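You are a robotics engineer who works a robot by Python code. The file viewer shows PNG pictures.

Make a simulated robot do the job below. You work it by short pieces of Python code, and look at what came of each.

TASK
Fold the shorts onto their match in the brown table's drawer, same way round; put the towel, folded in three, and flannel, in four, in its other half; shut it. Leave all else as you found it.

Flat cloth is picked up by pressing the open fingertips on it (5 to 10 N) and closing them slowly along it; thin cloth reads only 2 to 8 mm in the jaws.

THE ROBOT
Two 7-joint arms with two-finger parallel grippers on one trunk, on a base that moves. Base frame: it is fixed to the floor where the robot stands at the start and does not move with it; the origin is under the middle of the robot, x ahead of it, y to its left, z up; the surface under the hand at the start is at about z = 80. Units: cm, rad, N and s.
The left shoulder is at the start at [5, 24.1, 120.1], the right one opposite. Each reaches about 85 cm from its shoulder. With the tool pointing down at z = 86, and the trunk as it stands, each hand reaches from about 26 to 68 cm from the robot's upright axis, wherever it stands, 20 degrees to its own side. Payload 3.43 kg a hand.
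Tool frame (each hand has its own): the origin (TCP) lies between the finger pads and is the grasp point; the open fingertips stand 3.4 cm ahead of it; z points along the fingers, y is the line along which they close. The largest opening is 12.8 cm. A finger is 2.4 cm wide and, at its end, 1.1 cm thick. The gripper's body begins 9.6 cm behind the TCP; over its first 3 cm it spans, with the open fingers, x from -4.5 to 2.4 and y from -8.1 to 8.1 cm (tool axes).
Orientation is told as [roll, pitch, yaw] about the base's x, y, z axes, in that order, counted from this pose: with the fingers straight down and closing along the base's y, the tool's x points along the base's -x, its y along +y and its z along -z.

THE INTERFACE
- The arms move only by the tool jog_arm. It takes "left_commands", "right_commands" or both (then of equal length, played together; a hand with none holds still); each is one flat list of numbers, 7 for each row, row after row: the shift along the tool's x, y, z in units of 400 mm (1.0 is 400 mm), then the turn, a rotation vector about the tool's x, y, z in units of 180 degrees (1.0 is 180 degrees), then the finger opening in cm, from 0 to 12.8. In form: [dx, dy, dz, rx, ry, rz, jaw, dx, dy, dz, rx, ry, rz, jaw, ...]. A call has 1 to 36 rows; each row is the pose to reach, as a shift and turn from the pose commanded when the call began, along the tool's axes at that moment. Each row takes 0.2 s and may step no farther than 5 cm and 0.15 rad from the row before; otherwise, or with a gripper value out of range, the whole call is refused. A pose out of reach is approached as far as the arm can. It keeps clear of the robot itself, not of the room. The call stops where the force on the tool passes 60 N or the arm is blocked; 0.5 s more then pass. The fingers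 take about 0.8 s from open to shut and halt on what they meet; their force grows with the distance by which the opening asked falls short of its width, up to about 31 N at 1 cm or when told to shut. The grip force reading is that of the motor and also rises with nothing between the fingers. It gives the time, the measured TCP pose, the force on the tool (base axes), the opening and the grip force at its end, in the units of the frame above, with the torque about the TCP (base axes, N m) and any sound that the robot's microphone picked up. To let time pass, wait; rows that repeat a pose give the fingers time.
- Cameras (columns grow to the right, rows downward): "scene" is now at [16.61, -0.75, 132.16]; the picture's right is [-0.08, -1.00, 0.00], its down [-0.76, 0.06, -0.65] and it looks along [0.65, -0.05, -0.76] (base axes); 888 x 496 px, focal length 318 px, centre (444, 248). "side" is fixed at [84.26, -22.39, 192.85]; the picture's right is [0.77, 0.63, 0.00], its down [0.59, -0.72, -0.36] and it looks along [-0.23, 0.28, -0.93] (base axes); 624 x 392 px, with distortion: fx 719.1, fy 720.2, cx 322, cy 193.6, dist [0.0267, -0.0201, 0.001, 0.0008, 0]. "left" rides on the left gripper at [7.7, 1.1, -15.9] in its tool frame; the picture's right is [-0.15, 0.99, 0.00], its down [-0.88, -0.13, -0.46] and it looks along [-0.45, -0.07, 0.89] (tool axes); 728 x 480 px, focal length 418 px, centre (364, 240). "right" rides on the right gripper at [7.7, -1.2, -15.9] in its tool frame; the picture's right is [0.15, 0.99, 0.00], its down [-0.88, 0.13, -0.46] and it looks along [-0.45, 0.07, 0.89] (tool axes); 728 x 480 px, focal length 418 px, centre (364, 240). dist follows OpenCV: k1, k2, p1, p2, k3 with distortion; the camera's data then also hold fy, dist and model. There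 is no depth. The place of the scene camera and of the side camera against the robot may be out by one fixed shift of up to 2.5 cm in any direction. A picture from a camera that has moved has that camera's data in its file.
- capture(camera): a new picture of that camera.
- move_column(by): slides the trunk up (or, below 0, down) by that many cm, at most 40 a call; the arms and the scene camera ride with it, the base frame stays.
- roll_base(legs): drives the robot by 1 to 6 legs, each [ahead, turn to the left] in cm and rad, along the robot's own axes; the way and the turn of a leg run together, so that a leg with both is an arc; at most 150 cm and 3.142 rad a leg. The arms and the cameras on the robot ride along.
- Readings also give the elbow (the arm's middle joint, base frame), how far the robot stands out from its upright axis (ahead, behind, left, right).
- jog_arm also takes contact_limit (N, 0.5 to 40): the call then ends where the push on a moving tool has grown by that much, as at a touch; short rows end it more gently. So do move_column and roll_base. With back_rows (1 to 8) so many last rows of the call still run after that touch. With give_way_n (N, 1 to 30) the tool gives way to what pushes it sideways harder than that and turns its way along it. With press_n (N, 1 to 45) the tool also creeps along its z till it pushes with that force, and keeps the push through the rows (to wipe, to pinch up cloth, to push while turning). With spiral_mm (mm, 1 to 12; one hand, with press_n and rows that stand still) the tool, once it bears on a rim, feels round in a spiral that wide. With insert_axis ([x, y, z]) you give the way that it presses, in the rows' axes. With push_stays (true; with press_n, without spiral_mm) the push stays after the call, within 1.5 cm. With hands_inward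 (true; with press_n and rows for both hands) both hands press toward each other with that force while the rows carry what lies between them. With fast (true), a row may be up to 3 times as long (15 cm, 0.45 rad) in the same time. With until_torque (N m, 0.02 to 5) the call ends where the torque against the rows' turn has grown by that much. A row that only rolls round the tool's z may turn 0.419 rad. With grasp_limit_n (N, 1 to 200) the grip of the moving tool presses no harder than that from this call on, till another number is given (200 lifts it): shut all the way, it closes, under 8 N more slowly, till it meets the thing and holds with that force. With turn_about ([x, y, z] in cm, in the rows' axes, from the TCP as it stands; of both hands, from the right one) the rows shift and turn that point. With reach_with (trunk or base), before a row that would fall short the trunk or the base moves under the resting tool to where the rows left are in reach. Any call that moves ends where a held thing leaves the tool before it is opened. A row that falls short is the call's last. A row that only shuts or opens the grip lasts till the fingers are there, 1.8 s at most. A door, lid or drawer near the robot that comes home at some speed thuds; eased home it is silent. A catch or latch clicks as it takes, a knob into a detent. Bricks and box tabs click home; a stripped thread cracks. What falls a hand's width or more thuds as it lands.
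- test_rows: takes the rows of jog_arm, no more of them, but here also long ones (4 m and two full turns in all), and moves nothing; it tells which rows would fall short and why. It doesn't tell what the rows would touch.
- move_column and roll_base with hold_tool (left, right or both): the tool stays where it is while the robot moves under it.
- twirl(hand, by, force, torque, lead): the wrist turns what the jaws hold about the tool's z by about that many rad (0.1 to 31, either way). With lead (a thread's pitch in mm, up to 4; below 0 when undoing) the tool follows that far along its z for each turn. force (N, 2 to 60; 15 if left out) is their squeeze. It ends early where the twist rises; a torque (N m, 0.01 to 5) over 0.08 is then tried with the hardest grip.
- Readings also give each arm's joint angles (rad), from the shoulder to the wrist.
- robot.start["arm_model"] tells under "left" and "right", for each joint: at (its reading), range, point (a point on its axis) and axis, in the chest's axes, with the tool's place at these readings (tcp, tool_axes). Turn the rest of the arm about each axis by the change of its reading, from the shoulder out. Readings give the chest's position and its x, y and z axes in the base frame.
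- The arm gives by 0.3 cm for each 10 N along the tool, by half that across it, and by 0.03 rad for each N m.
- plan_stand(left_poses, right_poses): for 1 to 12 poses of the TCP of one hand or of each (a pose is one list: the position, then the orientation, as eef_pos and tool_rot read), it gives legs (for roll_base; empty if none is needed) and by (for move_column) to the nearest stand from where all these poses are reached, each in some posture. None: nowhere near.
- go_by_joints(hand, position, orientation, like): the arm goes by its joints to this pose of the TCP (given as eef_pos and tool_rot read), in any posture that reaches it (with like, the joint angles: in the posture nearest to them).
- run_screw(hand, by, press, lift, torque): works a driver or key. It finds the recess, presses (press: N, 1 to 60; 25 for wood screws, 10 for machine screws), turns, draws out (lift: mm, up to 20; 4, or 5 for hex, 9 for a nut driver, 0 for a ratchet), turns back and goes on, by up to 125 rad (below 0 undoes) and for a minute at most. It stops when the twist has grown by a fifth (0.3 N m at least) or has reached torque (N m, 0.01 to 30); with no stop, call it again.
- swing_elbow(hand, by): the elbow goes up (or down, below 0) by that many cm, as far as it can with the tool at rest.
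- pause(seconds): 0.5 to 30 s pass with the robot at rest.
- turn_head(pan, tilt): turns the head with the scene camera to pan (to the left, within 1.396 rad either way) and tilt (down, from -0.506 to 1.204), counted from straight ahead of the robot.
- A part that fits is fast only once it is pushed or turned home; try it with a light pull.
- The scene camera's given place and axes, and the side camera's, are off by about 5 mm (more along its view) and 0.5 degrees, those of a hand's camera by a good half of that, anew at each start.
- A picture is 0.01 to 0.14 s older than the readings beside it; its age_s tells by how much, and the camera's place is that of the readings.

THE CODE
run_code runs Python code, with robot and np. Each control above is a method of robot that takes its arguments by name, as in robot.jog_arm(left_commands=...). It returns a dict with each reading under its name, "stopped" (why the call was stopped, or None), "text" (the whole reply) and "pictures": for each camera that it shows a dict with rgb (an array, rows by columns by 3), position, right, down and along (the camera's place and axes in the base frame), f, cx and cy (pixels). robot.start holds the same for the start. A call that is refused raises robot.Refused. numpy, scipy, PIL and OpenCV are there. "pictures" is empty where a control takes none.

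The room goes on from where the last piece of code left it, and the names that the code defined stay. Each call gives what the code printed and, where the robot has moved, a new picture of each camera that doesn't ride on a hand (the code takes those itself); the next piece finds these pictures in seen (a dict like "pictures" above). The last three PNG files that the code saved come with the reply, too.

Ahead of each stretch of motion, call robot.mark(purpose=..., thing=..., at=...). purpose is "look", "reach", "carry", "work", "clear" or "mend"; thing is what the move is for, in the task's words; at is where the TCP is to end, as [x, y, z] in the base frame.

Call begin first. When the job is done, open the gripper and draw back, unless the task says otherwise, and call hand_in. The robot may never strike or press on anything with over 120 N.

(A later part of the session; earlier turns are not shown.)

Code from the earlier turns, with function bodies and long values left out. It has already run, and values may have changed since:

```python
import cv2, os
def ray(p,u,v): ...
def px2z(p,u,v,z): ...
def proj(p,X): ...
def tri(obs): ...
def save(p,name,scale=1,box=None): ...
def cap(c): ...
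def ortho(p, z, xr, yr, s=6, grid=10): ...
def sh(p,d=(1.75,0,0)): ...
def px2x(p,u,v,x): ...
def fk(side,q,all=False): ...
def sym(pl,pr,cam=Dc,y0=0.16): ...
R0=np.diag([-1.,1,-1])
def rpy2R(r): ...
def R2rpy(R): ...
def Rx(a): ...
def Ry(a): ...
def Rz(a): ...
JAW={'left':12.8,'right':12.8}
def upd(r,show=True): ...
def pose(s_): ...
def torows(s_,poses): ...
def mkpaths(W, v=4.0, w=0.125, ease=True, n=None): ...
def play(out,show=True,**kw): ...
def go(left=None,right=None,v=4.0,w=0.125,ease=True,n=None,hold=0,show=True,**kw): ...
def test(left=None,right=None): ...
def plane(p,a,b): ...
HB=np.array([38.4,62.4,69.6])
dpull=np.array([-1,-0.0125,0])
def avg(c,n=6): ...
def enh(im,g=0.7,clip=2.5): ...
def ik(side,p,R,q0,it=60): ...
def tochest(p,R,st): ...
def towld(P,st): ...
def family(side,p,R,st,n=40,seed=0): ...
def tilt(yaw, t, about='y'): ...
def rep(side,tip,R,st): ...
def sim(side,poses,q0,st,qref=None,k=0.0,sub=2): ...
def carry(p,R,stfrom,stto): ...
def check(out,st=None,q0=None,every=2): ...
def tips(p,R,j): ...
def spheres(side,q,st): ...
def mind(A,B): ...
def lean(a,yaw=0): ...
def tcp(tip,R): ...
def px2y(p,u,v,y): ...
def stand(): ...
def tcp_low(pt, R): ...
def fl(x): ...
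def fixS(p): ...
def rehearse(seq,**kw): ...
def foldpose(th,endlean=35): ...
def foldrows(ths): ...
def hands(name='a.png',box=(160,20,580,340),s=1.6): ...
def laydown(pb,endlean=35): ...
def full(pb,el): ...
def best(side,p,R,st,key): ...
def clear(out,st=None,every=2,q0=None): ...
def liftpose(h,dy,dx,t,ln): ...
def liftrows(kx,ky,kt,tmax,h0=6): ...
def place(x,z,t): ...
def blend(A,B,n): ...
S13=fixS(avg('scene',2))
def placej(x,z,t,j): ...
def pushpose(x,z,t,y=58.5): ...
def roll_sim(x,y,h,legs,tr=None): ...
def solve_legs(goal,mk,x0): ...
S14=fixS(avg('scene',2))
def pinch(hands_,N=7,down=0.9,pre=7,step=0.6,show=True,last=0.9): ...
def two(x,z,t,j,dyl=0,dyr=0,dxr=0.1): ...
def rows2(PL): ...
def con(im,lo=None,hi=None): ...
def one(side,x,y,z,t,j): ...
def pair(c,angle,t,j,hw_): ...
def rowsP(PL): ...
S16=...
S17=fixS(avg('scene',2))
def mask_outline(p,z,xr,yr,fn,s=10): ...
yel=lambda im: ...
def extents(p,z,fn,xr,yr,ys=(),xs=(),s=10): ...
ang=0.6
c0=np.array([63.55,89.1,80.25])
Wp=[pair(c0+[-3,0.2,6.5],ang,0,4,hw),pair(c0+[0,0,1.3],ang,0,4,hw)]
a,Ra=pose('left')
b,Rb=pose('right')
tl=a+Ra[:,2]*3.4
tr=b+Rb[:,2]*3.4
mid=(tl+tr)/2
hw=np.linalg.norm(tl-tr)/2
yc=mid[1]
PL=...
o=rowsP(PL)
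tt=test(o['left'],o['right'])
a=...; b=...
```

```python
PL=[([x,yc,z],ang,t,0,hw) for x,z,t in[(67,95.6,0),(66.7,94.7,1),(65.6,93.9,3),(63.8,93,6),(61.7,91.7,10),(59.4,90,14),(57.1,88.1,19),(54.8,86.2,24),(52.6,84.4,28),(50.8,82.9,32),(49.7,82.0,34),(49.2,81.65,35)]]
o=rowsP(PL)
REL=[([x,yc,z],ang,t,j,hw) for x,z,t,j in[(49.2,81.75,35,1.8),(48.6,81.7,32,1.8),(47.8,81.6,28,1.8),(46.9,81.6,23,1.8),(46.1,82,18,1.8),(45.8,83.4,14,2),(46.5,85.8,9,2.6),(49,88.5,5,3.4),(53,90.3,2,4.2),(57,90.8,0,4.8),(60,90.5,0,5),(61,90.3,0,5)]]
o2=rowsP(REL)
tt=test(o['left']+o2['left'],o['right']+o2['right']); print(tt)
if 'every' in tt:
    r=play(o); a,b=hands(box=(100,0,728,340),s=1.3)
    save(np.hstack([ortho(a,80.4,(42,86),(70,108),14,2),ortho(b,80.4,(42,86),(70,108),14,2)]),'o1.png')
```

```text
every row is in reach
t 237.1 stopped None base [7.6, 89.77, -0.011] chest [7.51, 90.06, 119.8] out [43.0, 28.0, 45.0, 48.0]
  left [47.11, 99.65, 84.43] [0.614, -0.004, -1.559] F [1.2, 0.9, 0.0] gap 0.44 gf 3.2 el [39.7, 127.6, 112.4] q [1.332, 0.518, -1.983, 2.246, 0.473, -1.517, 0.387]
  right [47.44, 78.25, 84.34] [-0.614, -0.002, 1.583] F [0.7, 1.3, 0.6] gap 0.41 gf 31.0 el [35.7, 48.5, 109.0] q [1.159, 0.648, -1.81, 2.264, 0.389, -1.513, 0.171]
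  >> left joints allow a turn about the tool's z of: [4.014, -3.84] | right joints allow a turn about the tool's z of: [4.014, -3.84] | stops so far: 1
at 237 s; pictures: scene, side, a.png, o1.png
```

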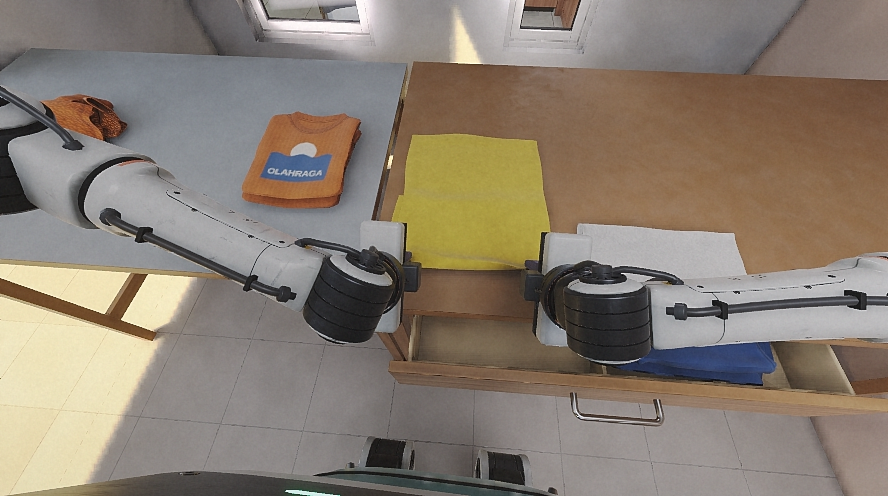

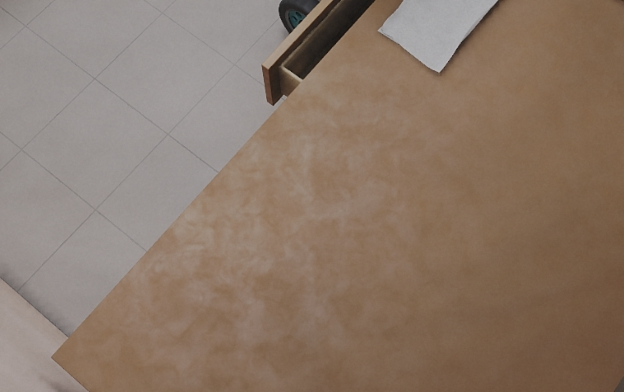

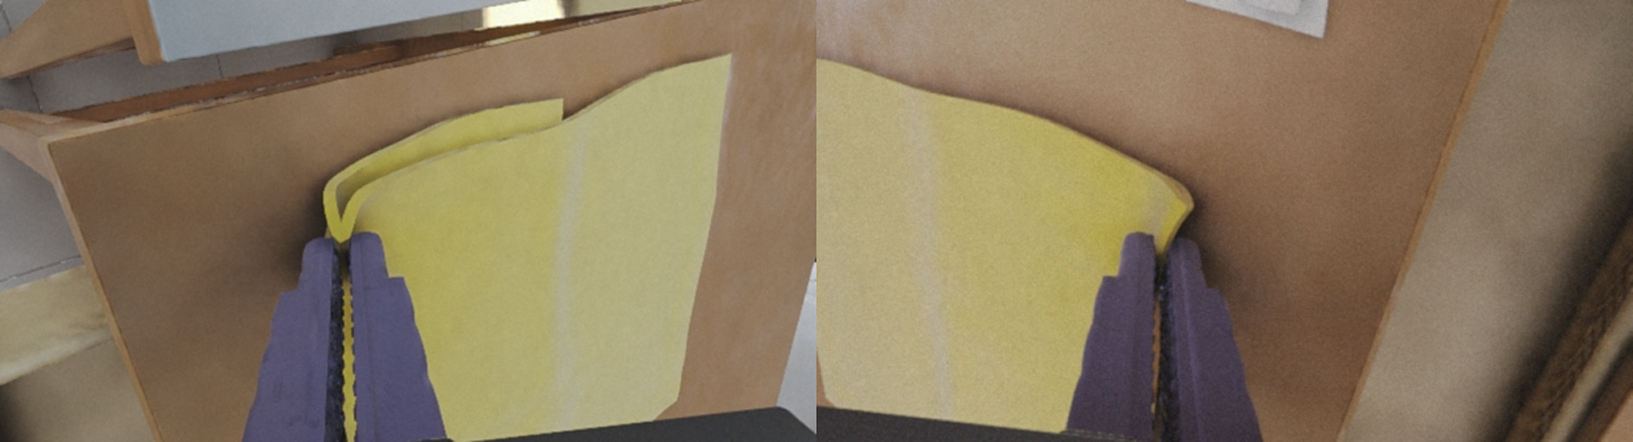

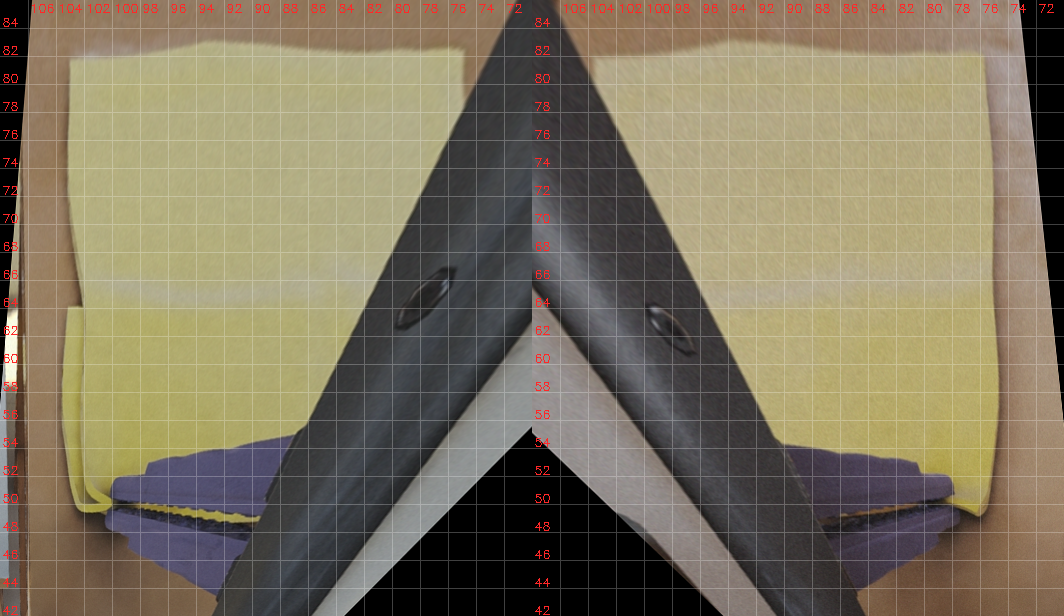

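```python
print({k:len(v) for k,v in o2.items()})
robot.mark(purpose="clear",thing="towel",at=[61,89.1,93])
r=play(o2)
print(pose('left'),pose('right'))
import inspect
```

```text
{'left': 12, 'right': 12}
t 240.0 stopped None base [7.59, 89.77, -0.011] chest [7.5, 90.06, 119.92] out [60.0, 28.0, 40.0, 41.0]
  left [60.86, 99.84, 93.65] [-0.003, 0.002, -1.559] F [1.5, 0.4, 0.9] gap 5.03 gf 0.1 el [42.4, 123.4, 119.1] q [1.545, 0.377, -1.616, 1.337, 1.562, -1.515, -0.588]
  right [61.09, 78.41, 93.79] [0.0, 0.002, 1.583] F [-1.1, 0.4, 0.9] gap 5.11 gf 0.0 el [41.4, 55.7, 116.5] q [1.445, 0.389, -1.454, 1.332, 1.442, -1.611, -0.66]
  >> left joints allow a turn about the tool's z of: [2.269, -3.491] | right joints allow a turn about the tool's z of: [3.665, -2.269] | stops so far: 1
(array([60.86, 99.84, 93.65]), array([[-0.01,  1.  , -0.  ],
       [ 1.  ,  0.01,  0.  ],
       [ 0.  , -0.  , -1.  ]])) (array([61.09, 78.41, 93.79]), array([[ 0.01, -1.  ,  0.  ],
       [-1.  , -0.01, -0.  ],
       [ 0.  ,  0.  , -1.  ]]))
at 240 s; pictures: scene, side
```

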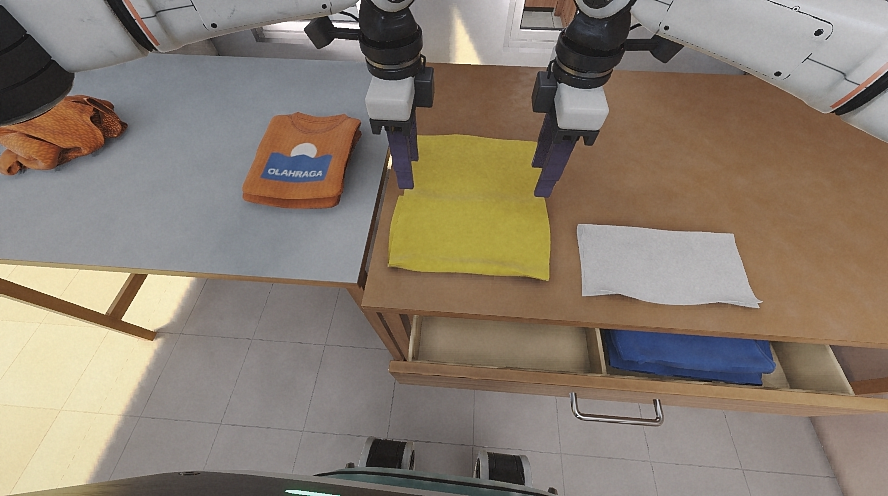

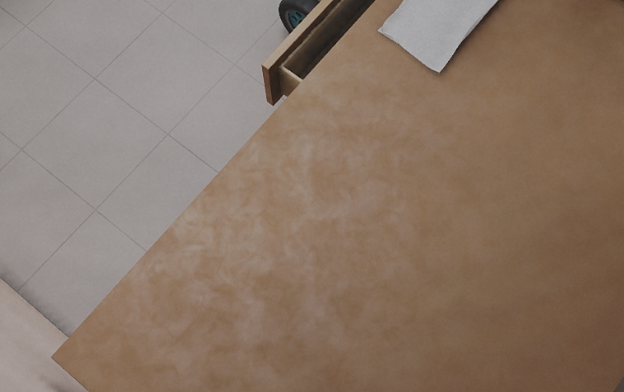

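```python
S=fixS(avg('scene',4))
save(S,'a.png',3.5,(360,110,600,310))
save(ortho(S,80.5,(38,90),(66,112),12,5),'b.png')
a,b=cap('left'),cap('right')
save(np.hstack([ortho(a,80.5,(38,90),(66,112),10,5),ortho(b,80.5,(38,90),(66,112),10,5)]),'c.png')
for p_ in (S,a,b): extents(p_,80.5,yel,(38,90),(66,112),ys=(78,83,89,95,100),xs=(49,54,60,65,70,80))
```

```text
y 78 x 48.5..81.9; y 83 x 48.3..81.9; y 89 x 48.3..82.5; y 95 x 47.9..82.3; y 100 x 48.2..81.7; x 49 y 74.8..102.7; x 54 y 74.3..103.5; x 60 y 74.1..103.6; x 65 y 74.5..102.4; x 70 y 75.8..101.2; x 80 y 75.5..101.6;
 y 83 x 52.3..81.8; y 89 x 54.7..82.4; y 95 x 48.5..82.2; y 100 x 47.9..81.6; x 49 y 91.1..102.7; x 54 y 81.9..103.3; x 60 y 82.0..103.5; x 65 y 81.9..102.1; x 70 y 91.6..102.9; x 80 y 82.2..102.9;
 y 78 x 47.7..81.6; y 83 x 48.7..81.6; y 89 x 54.7..82.2; y 95 x 52.2..82.2; x 49 y 75.7..86.7; x 54 y 75.0..95.2; x 60 y 74.8..95.4; x 65 y 75.1..95.5; x 70 y 75.1..87.3; x 80 y 75.5..95.9;
at 240 s; pictures: a.png, b.png, c.png
```

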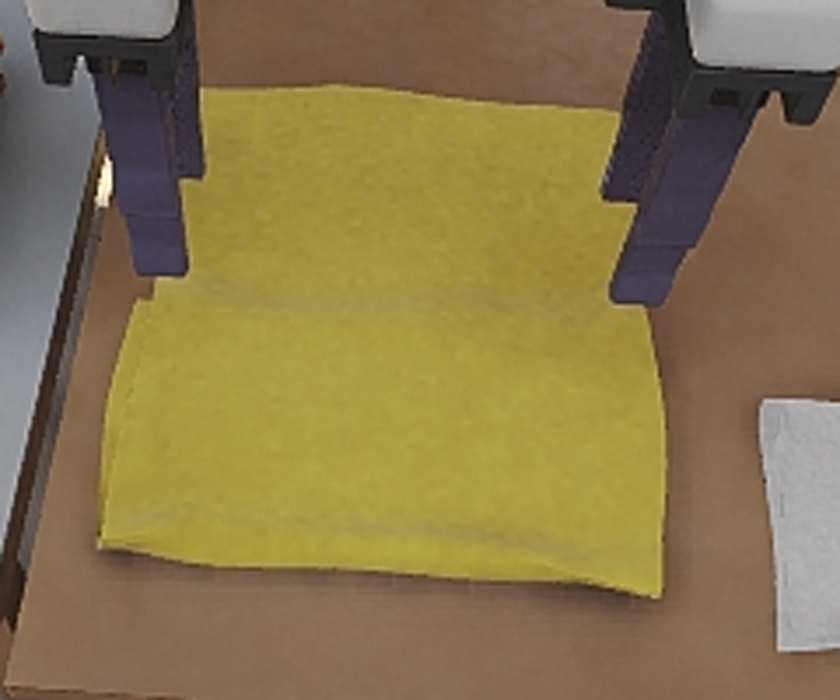

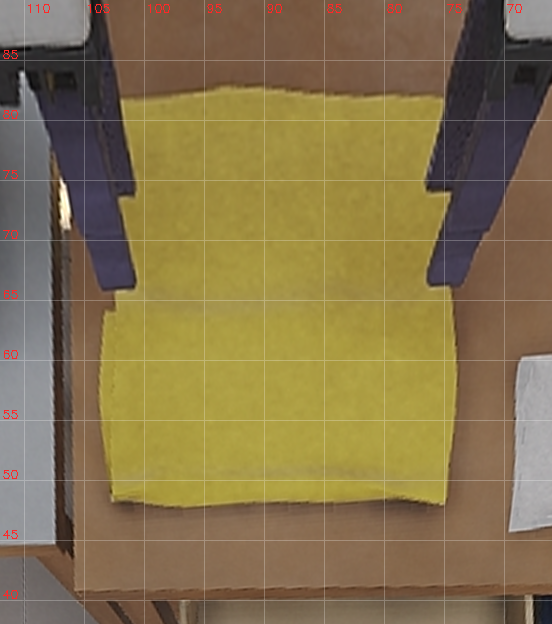

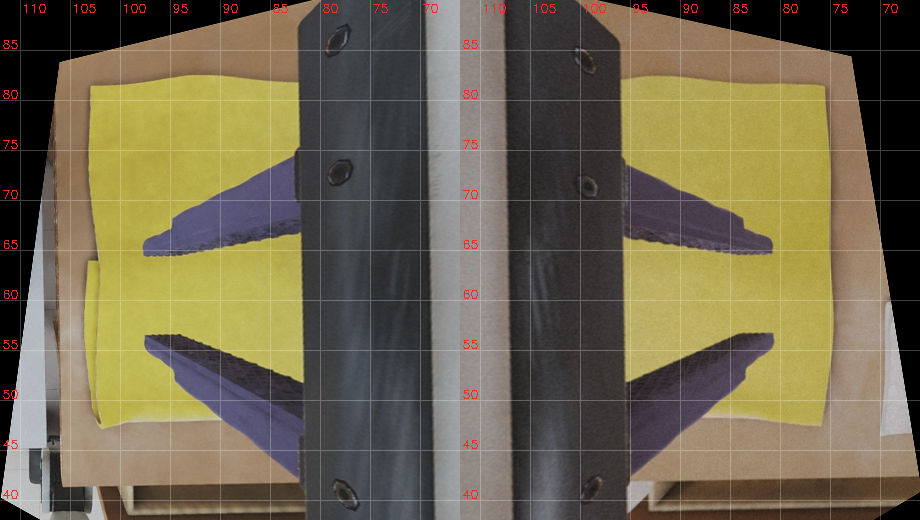

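```python
for p_,R_,j_ in o2['left']: print(np.round(p_+3.4*R_[:,2],2),round(np.degrees(np.arcsin(R_[0,2])),1),round(j_,2))
print(dpull,HB)
```

```text
[49.09 99.76 81.75] 35.0 1.8
[48.49 99.76 81.7 ] 32.0 1.8
[47.69 99.76 81.6 ] 28.0 1.8
[46.79 99.76 81.6 ] 23.0 1.8
[45.99 99.76 82.  ] 18.0 1.8
[45.69 99.76 83.4 ] 14.0 2
[46.39 99.76 85.8 ] 9.0 2.6
[48.89 99.76 88.5 ] 5.0 3.4
[52.89 99.76 90.3 ] 2.0 4.2
[56.89 99.76 90.8 ] 0.0 4.8
[59.89 99.76 90.5 ] 0.0 5
[60.89 99.76 90.3 ] 0.0 5
[-1.   -0.01  0.  ] [38.4 62.4 69.6]
at 240 s; pictures: none, as the robot has not moved
```

```python
yc,hw,ang=88.65,10.95,0.3
app=mkpaths(rowsP([([64.4,yc,85.5],ang,-2,5.6,hw),([65.0,yc,81.7],ang,-3,5.6,hw)]),v=3.0)
print(len(app['left']),test(app['left'],app['right']))
lay=[([65.0,yc,81.7],ang,-3,0,hw),([67,yc,96.6],ang,0,0,hw),([57,yc,88.8],ang,20,0,hw),([47.3,yc,81.8],ang,35,0,hw),([44,yc,82],ang,18,1.8,hw),([43.6,yc,86],ang,9,1.8,hw)]
W=rowsP(lay); print(test(W['left'],W['right']))
o=mkpaths(W); clear(o,every=3)
```

```text
5 every row is in reach
every row is in reach
0 L [61.59 99.79 91.64] el [ 42.57 122.68 118.06] e0.0 | R [61.8  78.28 91.76] el [ 41.47  56.33 115.59] e0.0 gap 10.4 wall 50.3
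3 L [65.34 99.6  85.32] el [ 43.17 117.71 114.65] e0.0 | R [65.45 77.7  85.32] el [ 42.09  60.79 112.99] e0.0 gap 10.9 wall 54.8
6 L [66.77 99.6  97.23] el [ 43.54 118.28 120.62] e0.0 | R [66.88 77.7  97.23] el [ 42.78  60.32 118.81] e0.0 gap 10.9 wall 54.3
9 L [63.96 99.6  97.85] el [ 42.35 123.49 121.34] e0.0 | R [64.07 77.7  97.85] el [ 41.26  54.91 118.55] e0.0 gap 10.9 wall 48.9
12 L [54.33 99.59 90.91] el [ 40.19 128.62 118.35] e0.0 | R [54.44 77.69 90.91] el [ 37.56  48.73 114.51] e0.0 gap 10.9 wall 42.7
15 L [45.94 99.59 84.75] el [ 39.79 127.62 112.68] e0.0 | R [46.05 77.69 84.75] el [ 35.24  48.   109.15] e0.0 gap 10.9 wall 42.0
18 L [42.94 99.59 85.09] el [ 39.62 128.5  113.85] e0.0 | R [43.05 77.69 85.09] el [ 35.54  47.74 110.3 ] e0.0 gap 10.9 wall 41.7
21 L [43.01 99.6  89.36] el [ 39.67 129.35 116.88] e0.0 | R [43.13 77.7  89.36] el [ 36.52  47.75 113.13] e0.0 gap 10.9 wall 41.8
at 240 s; pictures: scene, side
```

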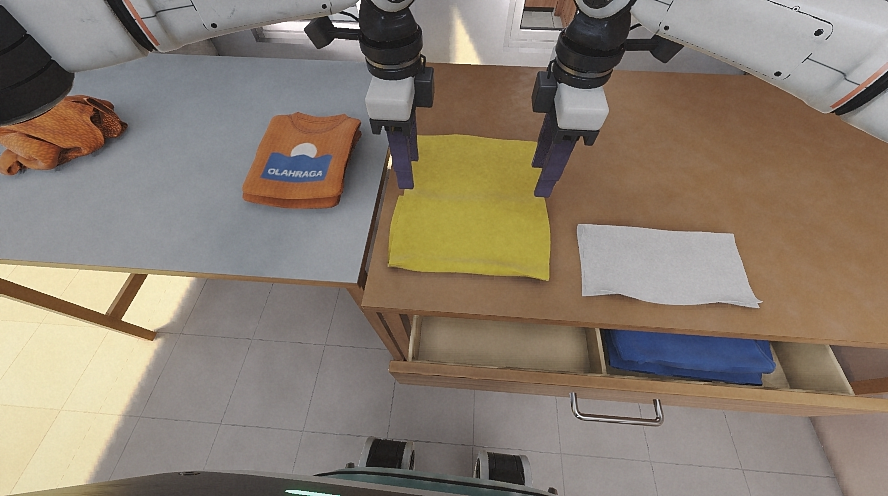

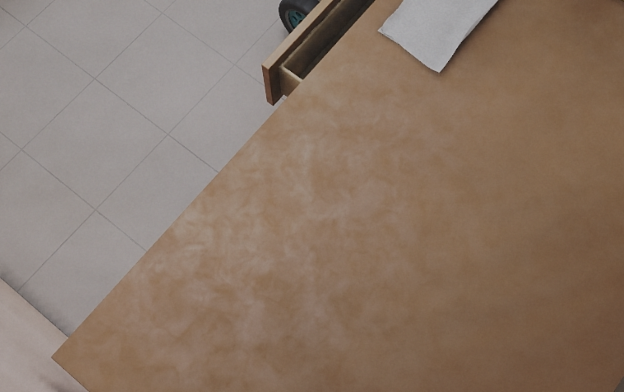

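```python
robot.mark(purpose="reach",thing="towel",at=[65,88.65,83.9])
play(app,False)
r=pinch(['left','right'],8,0.9)
a,b=hands('a.png')
save(cap('scene'),'b.png',3.5,(360,110,600,310))
```

```text
t 250.4 stopped None base [7.59, 89.77, -0.011] chest [7.38, 90.07, 119.87] out [65.0, 28.0, 34.0, 35.0]
  left [65.21, 99.54, 83.94] [-0.047, -0.005, -1.567] F [1.0, 0.5, 8.7] gap 0.44 gf 31.2 el [43.0, 117.4, 113.8] q [1.379, 0.18, -1.651, 0.873, 1.534, -1.395, -0.857]
  right [65.29, 77.8, 83.97] [0.045, 0.0, 1.578] F [1.3, 0.2, 7.7] gap 0.81 gf 15.8 el [41.9, 61.0, 112.0] q [1.306, 0.213, -1.477, 0.883, 1.375, -1.471, -0.916]
  >> left joints allow a turn about the tool's z of: [2.094, -3.84] | right joints allow a turn about the tool's z of: [4.014, -2.094] | stops so far: 1
at 250 s; pictures: scene, side, a.png, b.png
```

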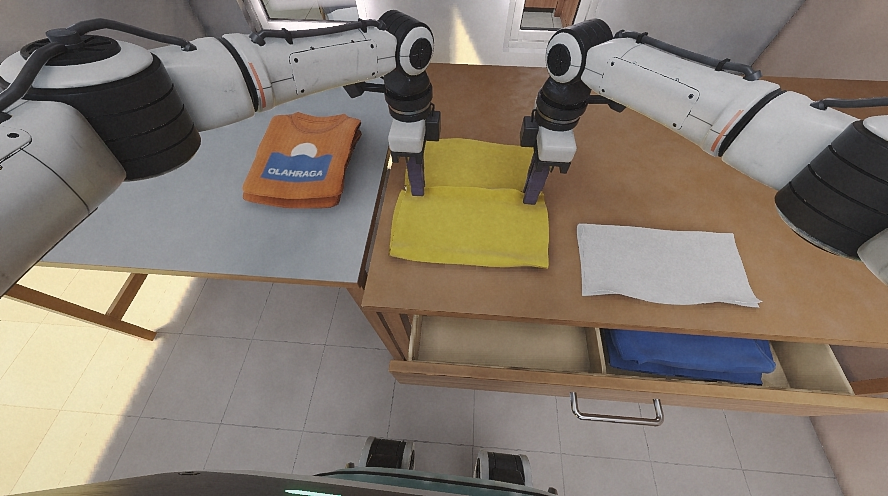

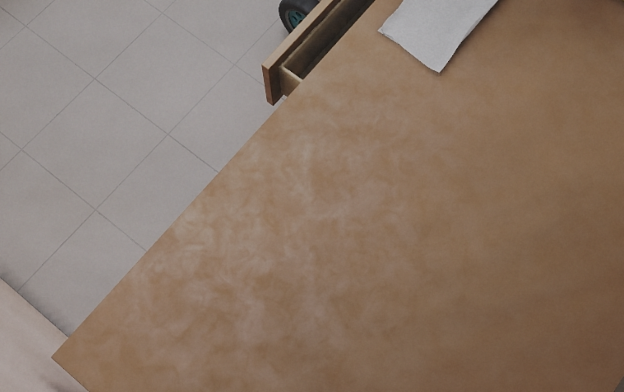

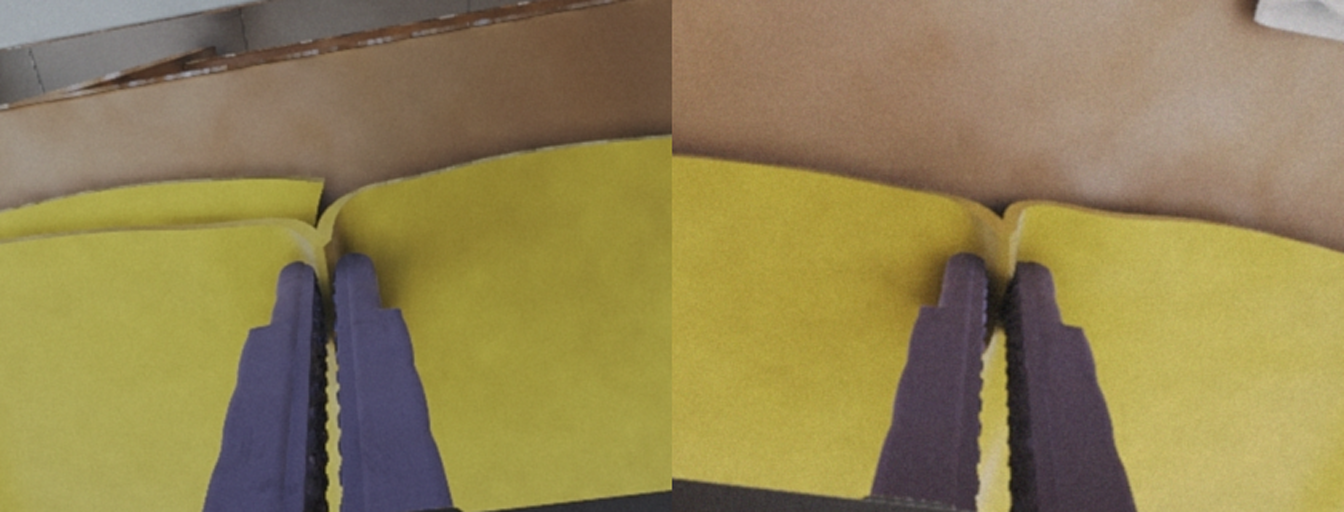

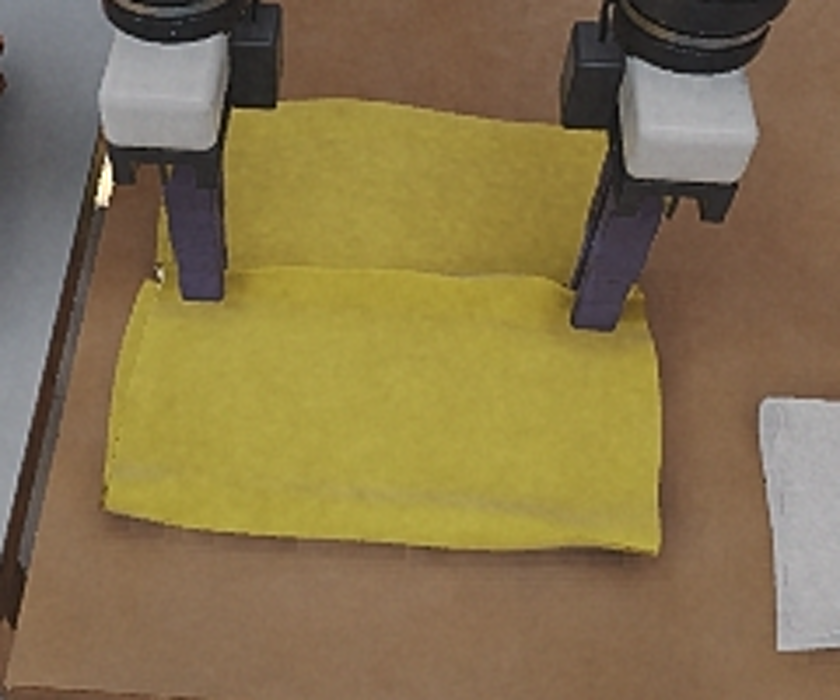

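```python
a,b=avg('left',6),avg('right',6)
save(con(a['rgb'][100:260,270:460]) if False else a['rgb'][100:260,270:460],'a.png',6)
save(b['rgb'][100:260,270:460],'b.png',6)
S=fixS(avg('scene',4))
save(np.hstack([ortho(S,80.5,(42,88),(70,108),10,5),ortho(a,80.4,(42,88),(70,108),10,5),ortho(b,80.5,(42,88),(70,108),10,5)]),'c.png')
for p_ in (S,): extents(p_,80.5,yel,(38,90),(66,112),ys=(76,78,83,89,95,100,102),xs=(52,60))
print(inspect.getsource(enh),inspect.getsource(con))
```

```text
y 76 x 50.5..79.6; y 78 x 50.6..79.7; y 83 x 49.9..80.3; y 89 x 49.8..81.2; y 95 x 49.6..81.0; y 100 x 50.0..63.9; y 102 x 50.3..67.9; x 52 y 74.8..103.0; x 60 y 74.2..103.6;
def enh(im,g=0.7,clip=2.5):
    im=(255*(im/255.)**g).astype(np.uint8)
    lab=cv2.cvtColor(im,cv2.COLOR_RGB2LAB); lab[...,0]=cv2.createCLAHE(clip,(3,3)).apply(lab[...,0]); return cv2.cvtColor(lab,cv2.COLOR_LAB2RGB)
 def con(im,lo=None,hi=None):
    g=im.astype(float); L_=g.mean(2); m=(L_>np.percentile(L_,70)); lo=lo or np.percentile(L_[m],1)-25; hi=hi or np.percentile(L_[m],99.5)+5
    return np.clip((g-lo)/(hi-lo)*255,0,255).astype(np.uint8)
at 250 s; pictures: a.png, b.png, c.png
```

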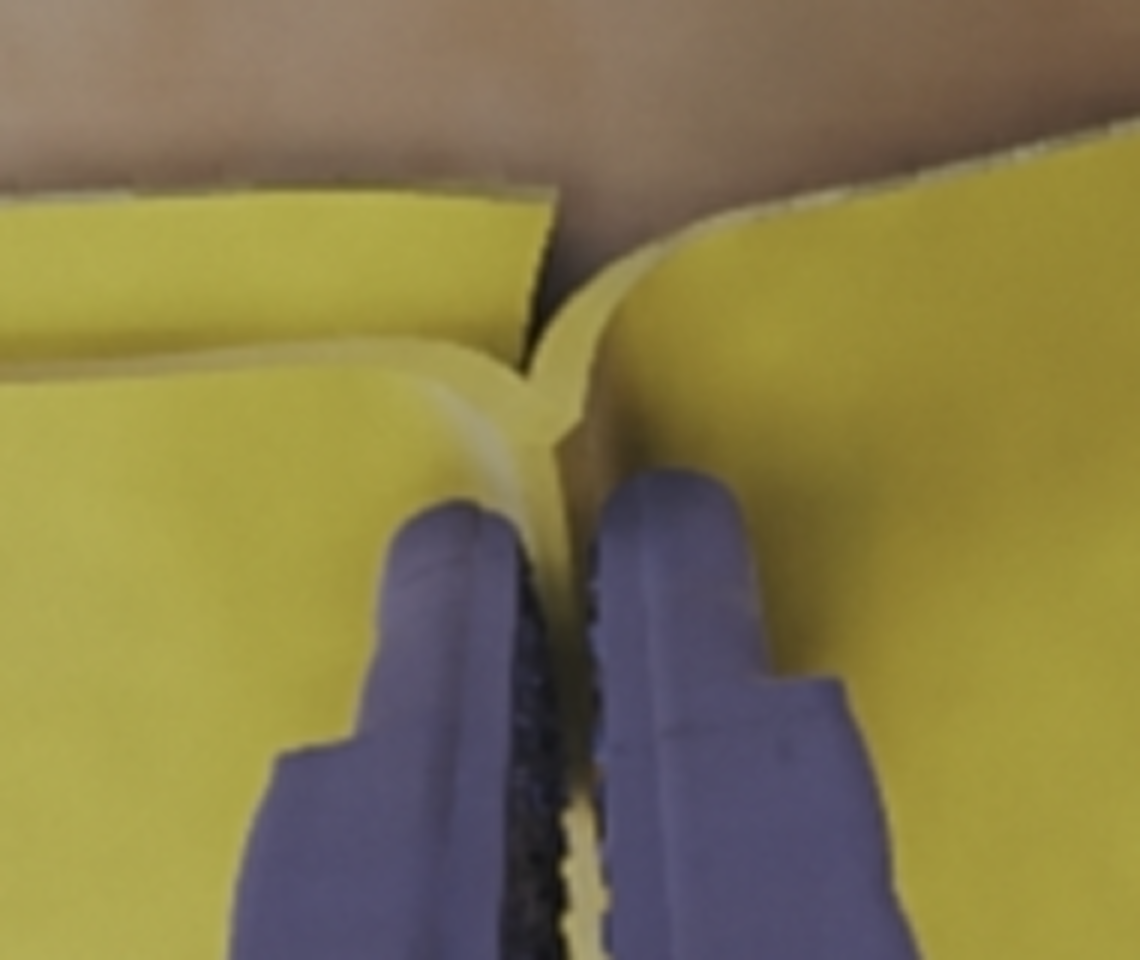

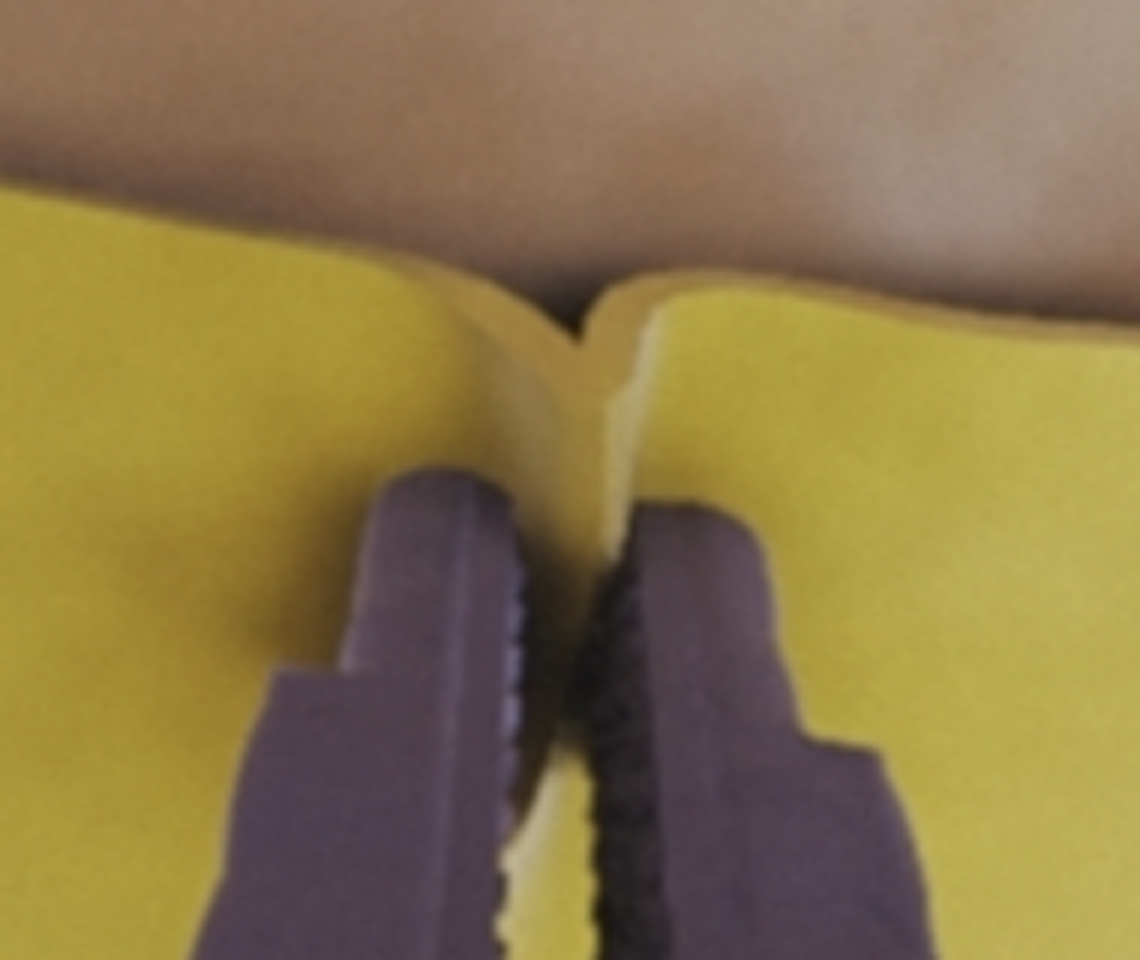

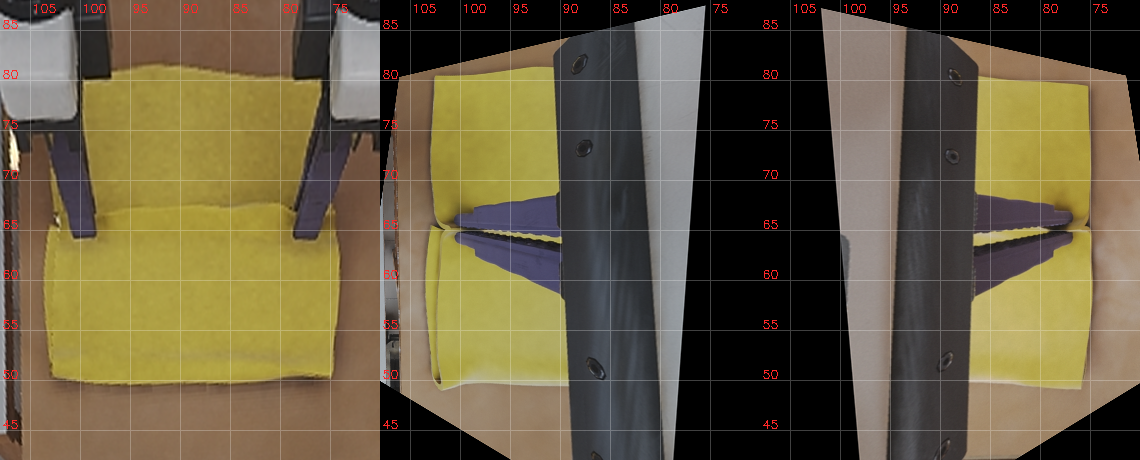

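```python
robot.mark(purpose="mend",thing="towel",at=[65,99.4,83.9])
RL2=Rz(ang)@Ry(2.2)@Rz(-90)@R0
p0,R_=pose('left')
o={'left':[(p0+[0,0,0.6],R_,0),(p0+[0,0,1.1],R_,2.0),(tcp([65.0,99.45,82.0],RL2),RL2,5.0),(tcp([65.0,99.4,81.9],RL2),RL2,8.0),(tcp([65.0,99.4,81.8],RL2),RL2,8.4)]}
r=play(o)
a=avg('left',4)
save(a['rgb'][60:330,200:540],'a.png',3.2)
save(ortho(a,80.4,(44,86),(90,108),20,2),'b.png')
```

```text
t 251.9 stopped None base [7.6, 89.77, -0.011] chest [7.45, 90.09, 119.86] out [65.0, 28.0, 35.0, 35.0]
  left [65.03, 99.45, 84.81] [-0.044, 0.002, -1.56] F [1.3, 1.5, -0.1] gap 8.44 gf 0.1 el [43.1, 117.8, 114.3] q [1.393, 0.192, -1.646, 0.909, 1.527, -1.412, -0.824]
  right [65.31, 77.8, 83.95] [0.047, 0.0, 1.578] F [0.8, -0.1, 8.2] gap 0.81 gf 16.0 el [41.9, 61.0, 112.0] q [1.306, 0.211, -1.477, 0.883, 1.375, -1.473, -0.916]
  >> left joints allow a turn about the tool's z of: [2.094, -3.84] | stops so far: 1
at 252 s; pictures: scene, side, a.png, b.png
```

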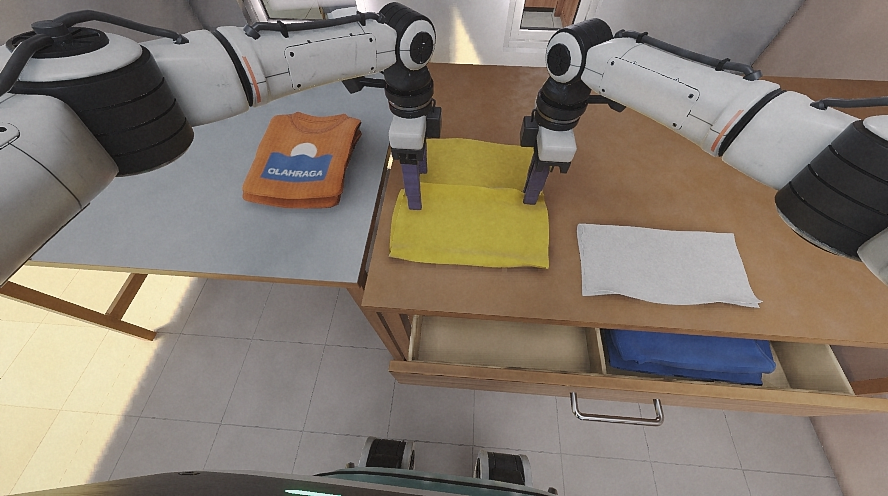

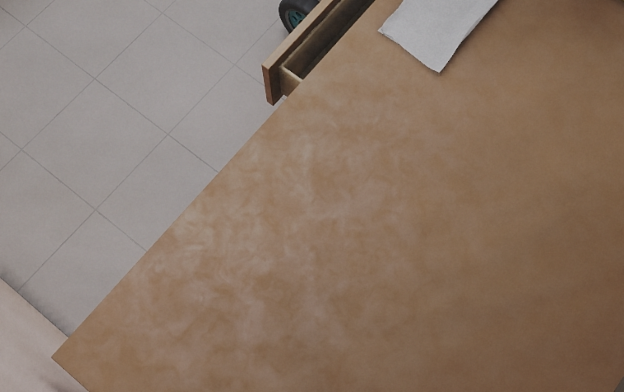

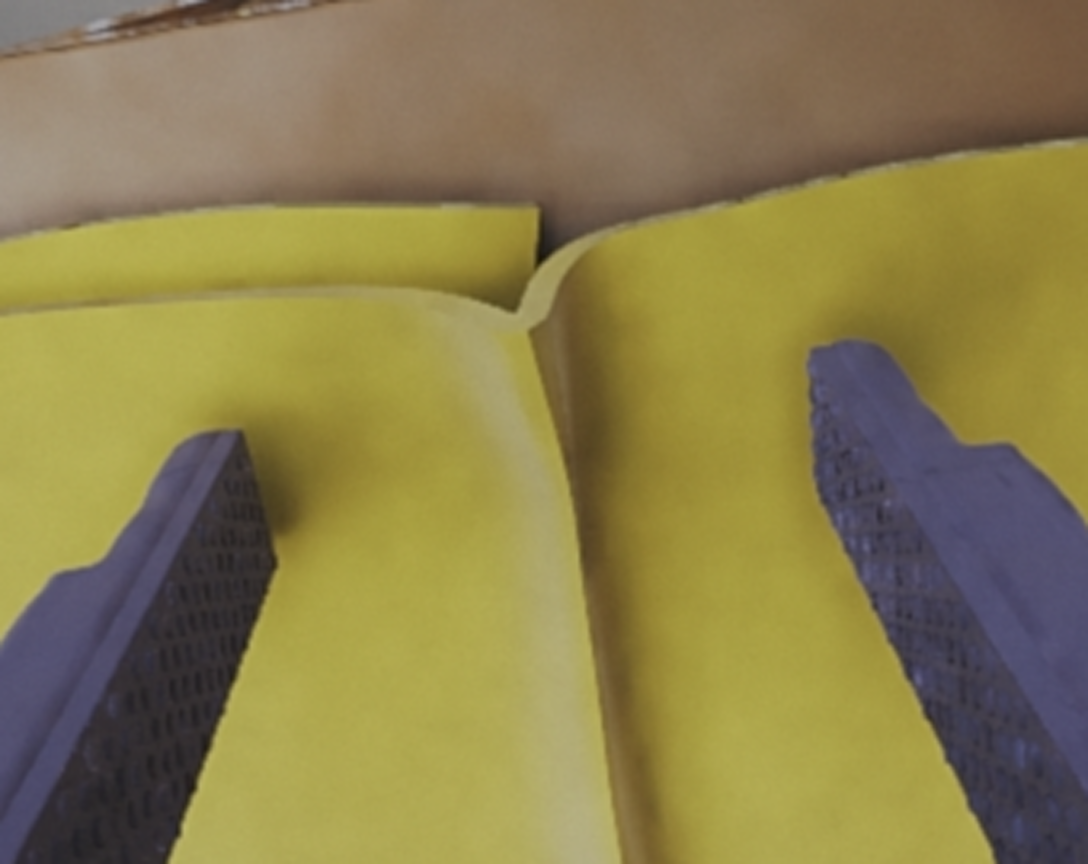

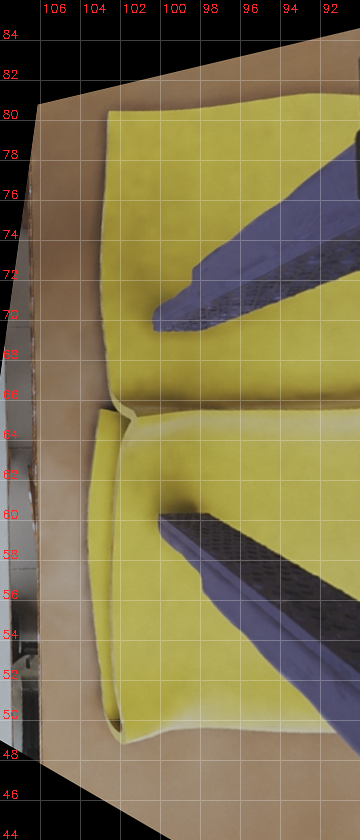

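```python
JAW['left']=7.8
r=pinch(['left'],9,1.0,pre=6,step=0.6)
a=avg('left',4)
save(a['rgb'][60:330,200:540],'a.png',3.2)
S=fixS(avg('scene',4)); b=cap('right')
save(np.hstack([ortho(S,80.5,(42,88),(70,108),10,5),ortho(a,80.4,(42,88),(70,108),10,5),ortho(b,80.5,(42,88),(70,108),10,5)]),'c.png')
save(S,'b.png',3.5,(360,110,600,310))
```

```text
t 258.9 stopped None base [7.6, 89.77, -0.011] chest [7.37, 90.07, 119.87] out [65.0, 28.0, 34.0, 35.0]
  left [65.04, 99.37, 83.89] [-0.047, 0.003, -1.567] F [-0.5, 0.1, 8.5] gap 1.11 gf 29.6 el [43.0, 117.3, 113.6] q [1.372, 0.175, -1.639, 0.874, 1.515, -1.407, -0.848]
  right [65.29, 77.8, 83.97] [0.045, 0.0, 1.578] F [1.5, 0.3, 7.2] gap 0.81 gf 15.7 el [41.9, 61.0, 112.0] q [1.306, 0.211, -1.478, 0.883, 1.375, -1.471, -0.916]
  >> left joints allow a turn about the tool's z of: [2.094, -3.84] | stops so far: 1
at 259 s; pictures: scene, side, a.png, c.png, b.png
```

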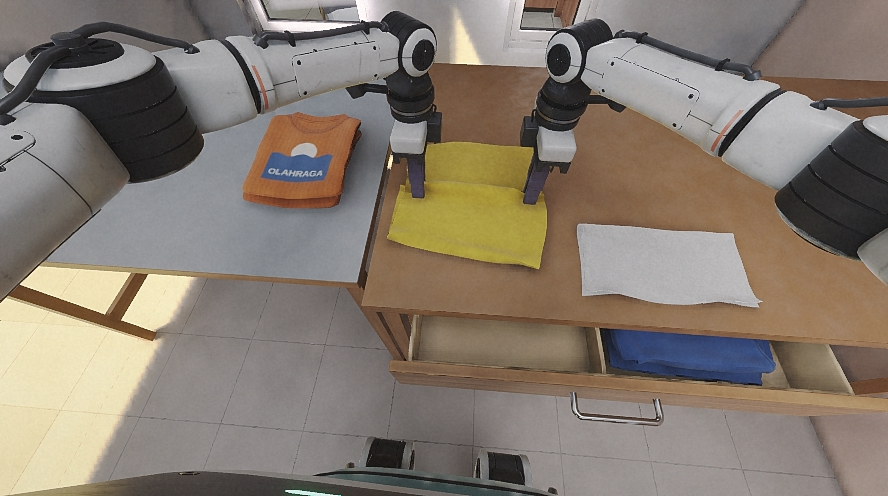

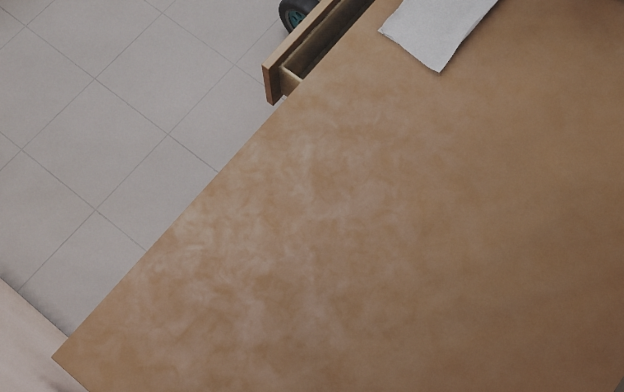

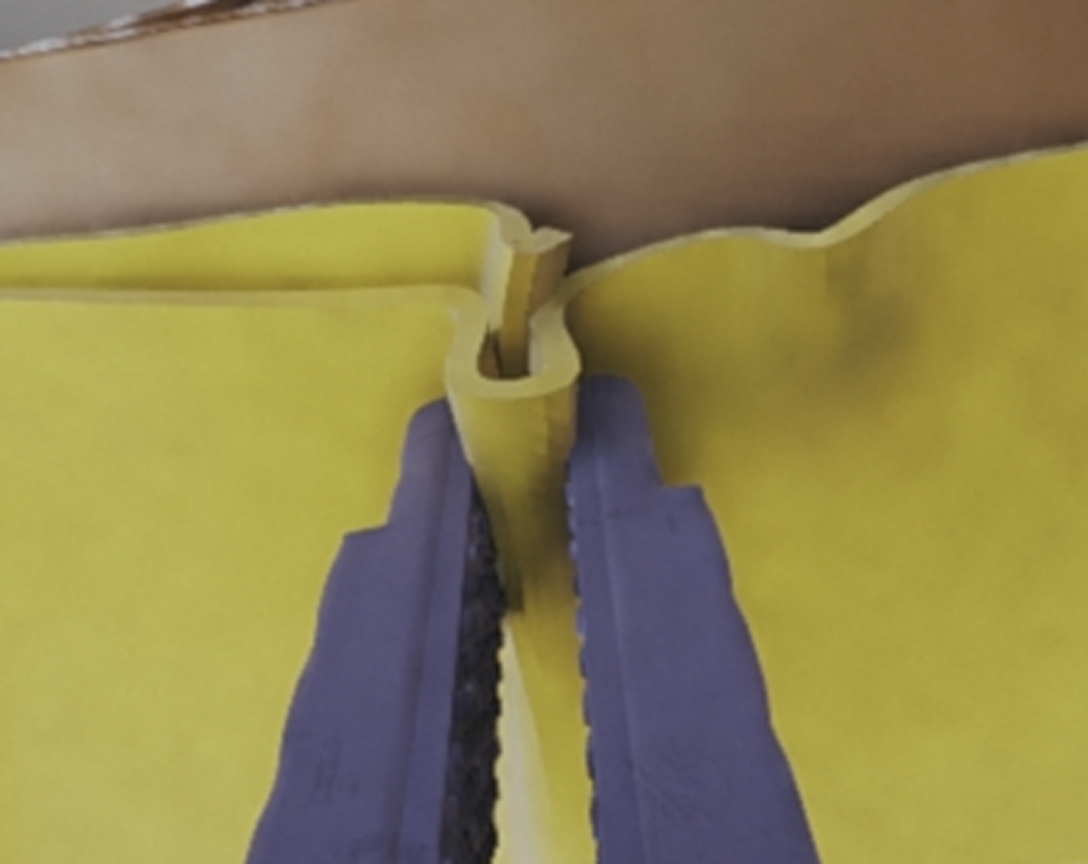

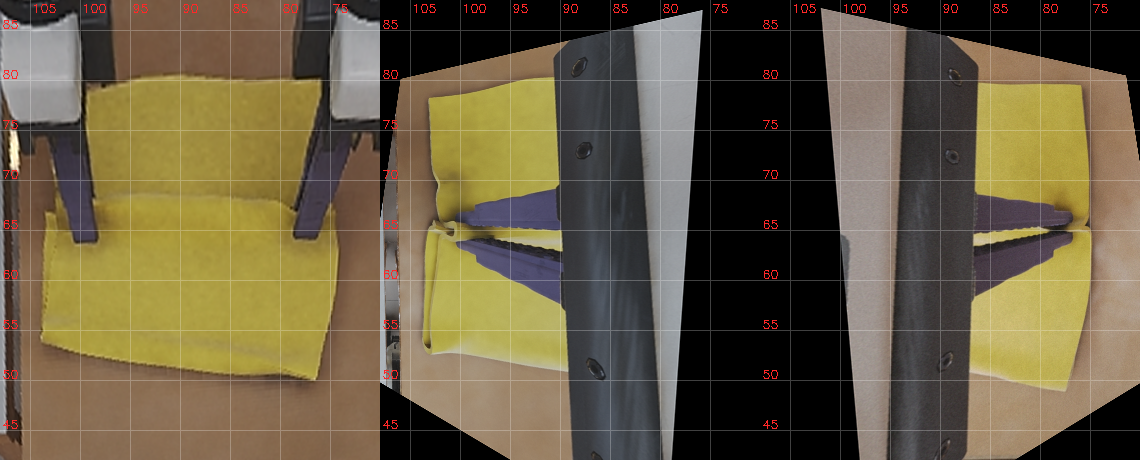

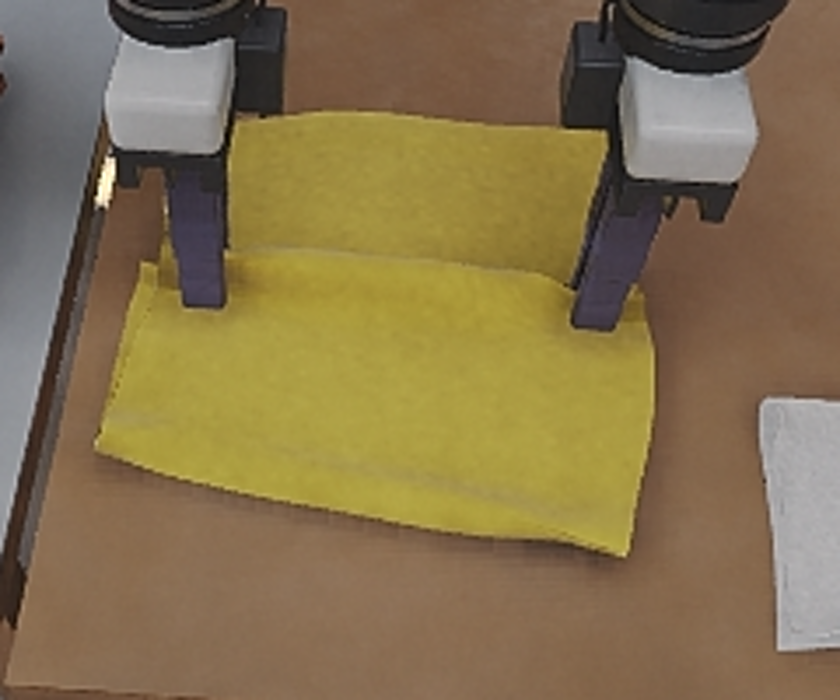

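```python
def two(xl,zl,xr,zr,t,j,yl=99.5,yr=77.7,a_=0.3):
    Q=Rz(a_); RL_=Q@Ry(-t)@Rz(-90)@R0; RR_=Q@Ry(-t)@Rz(90)@R0
    return (tcp([xl,yl,zl],RL_),RL_,j),(tcp([xr,yr,zr],RR_),RR_,j)
def rows2(PL,**k):
    T_=[two(*x,**k) for x in PL]; return {'left':[t[0] for t in T_],'right':[t[1] for t in T_]}
robot.mark(purpose="work",thing="towel",at=[67,88.6,99])
o=mkpaths(rows2([(65.2,85.5,65.4,86.5,0,0),(67,95.2,67,97.2,0,0)],yl=99.4,yr=77.75),v=2.6)
print(len(o['left']))
r=play(o)
a,b=hands('a.png',(100,0,640,400),1.2)
save(cap('scene'),'b.png',3.5,(360,60,600,290))
```

```text
8
t 261.0 stopped None base [7.59, 89.77, -0.011] chest [7.52, 90.07, 119.52] out [66.0, 28.0, 35.0, 36.0]
  left [66.97, 99.43, 98.23] [0.002, 0.007, -1.56] F [1.3, 0.0, 0.2] gap 1.07 gf 28.9 el [43.5, 118.1, 120.7] q [1.609, 0.202, -1.56, 0.935, 1.585, -1.611, -0.815]
  right [67.02, 77.69, 100.08] [0.007, -0.002, 1.576] F [-0.6, 0.7, -1.5] gap 0.44 gf 30.7 el [42.8, 60.4, 119.8] q [1.571, 0.232, -1.401, 0.932, 1.475, -1.71, -0.892]
  >> left joints allow a turn about the tool's z of: [2.094, -3.84] | right joints allow a turn about the tool's z of: [3.84, -2.094] | stops so far: 1
at 262 s; pictures: scene, side, a.png, b.png
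```

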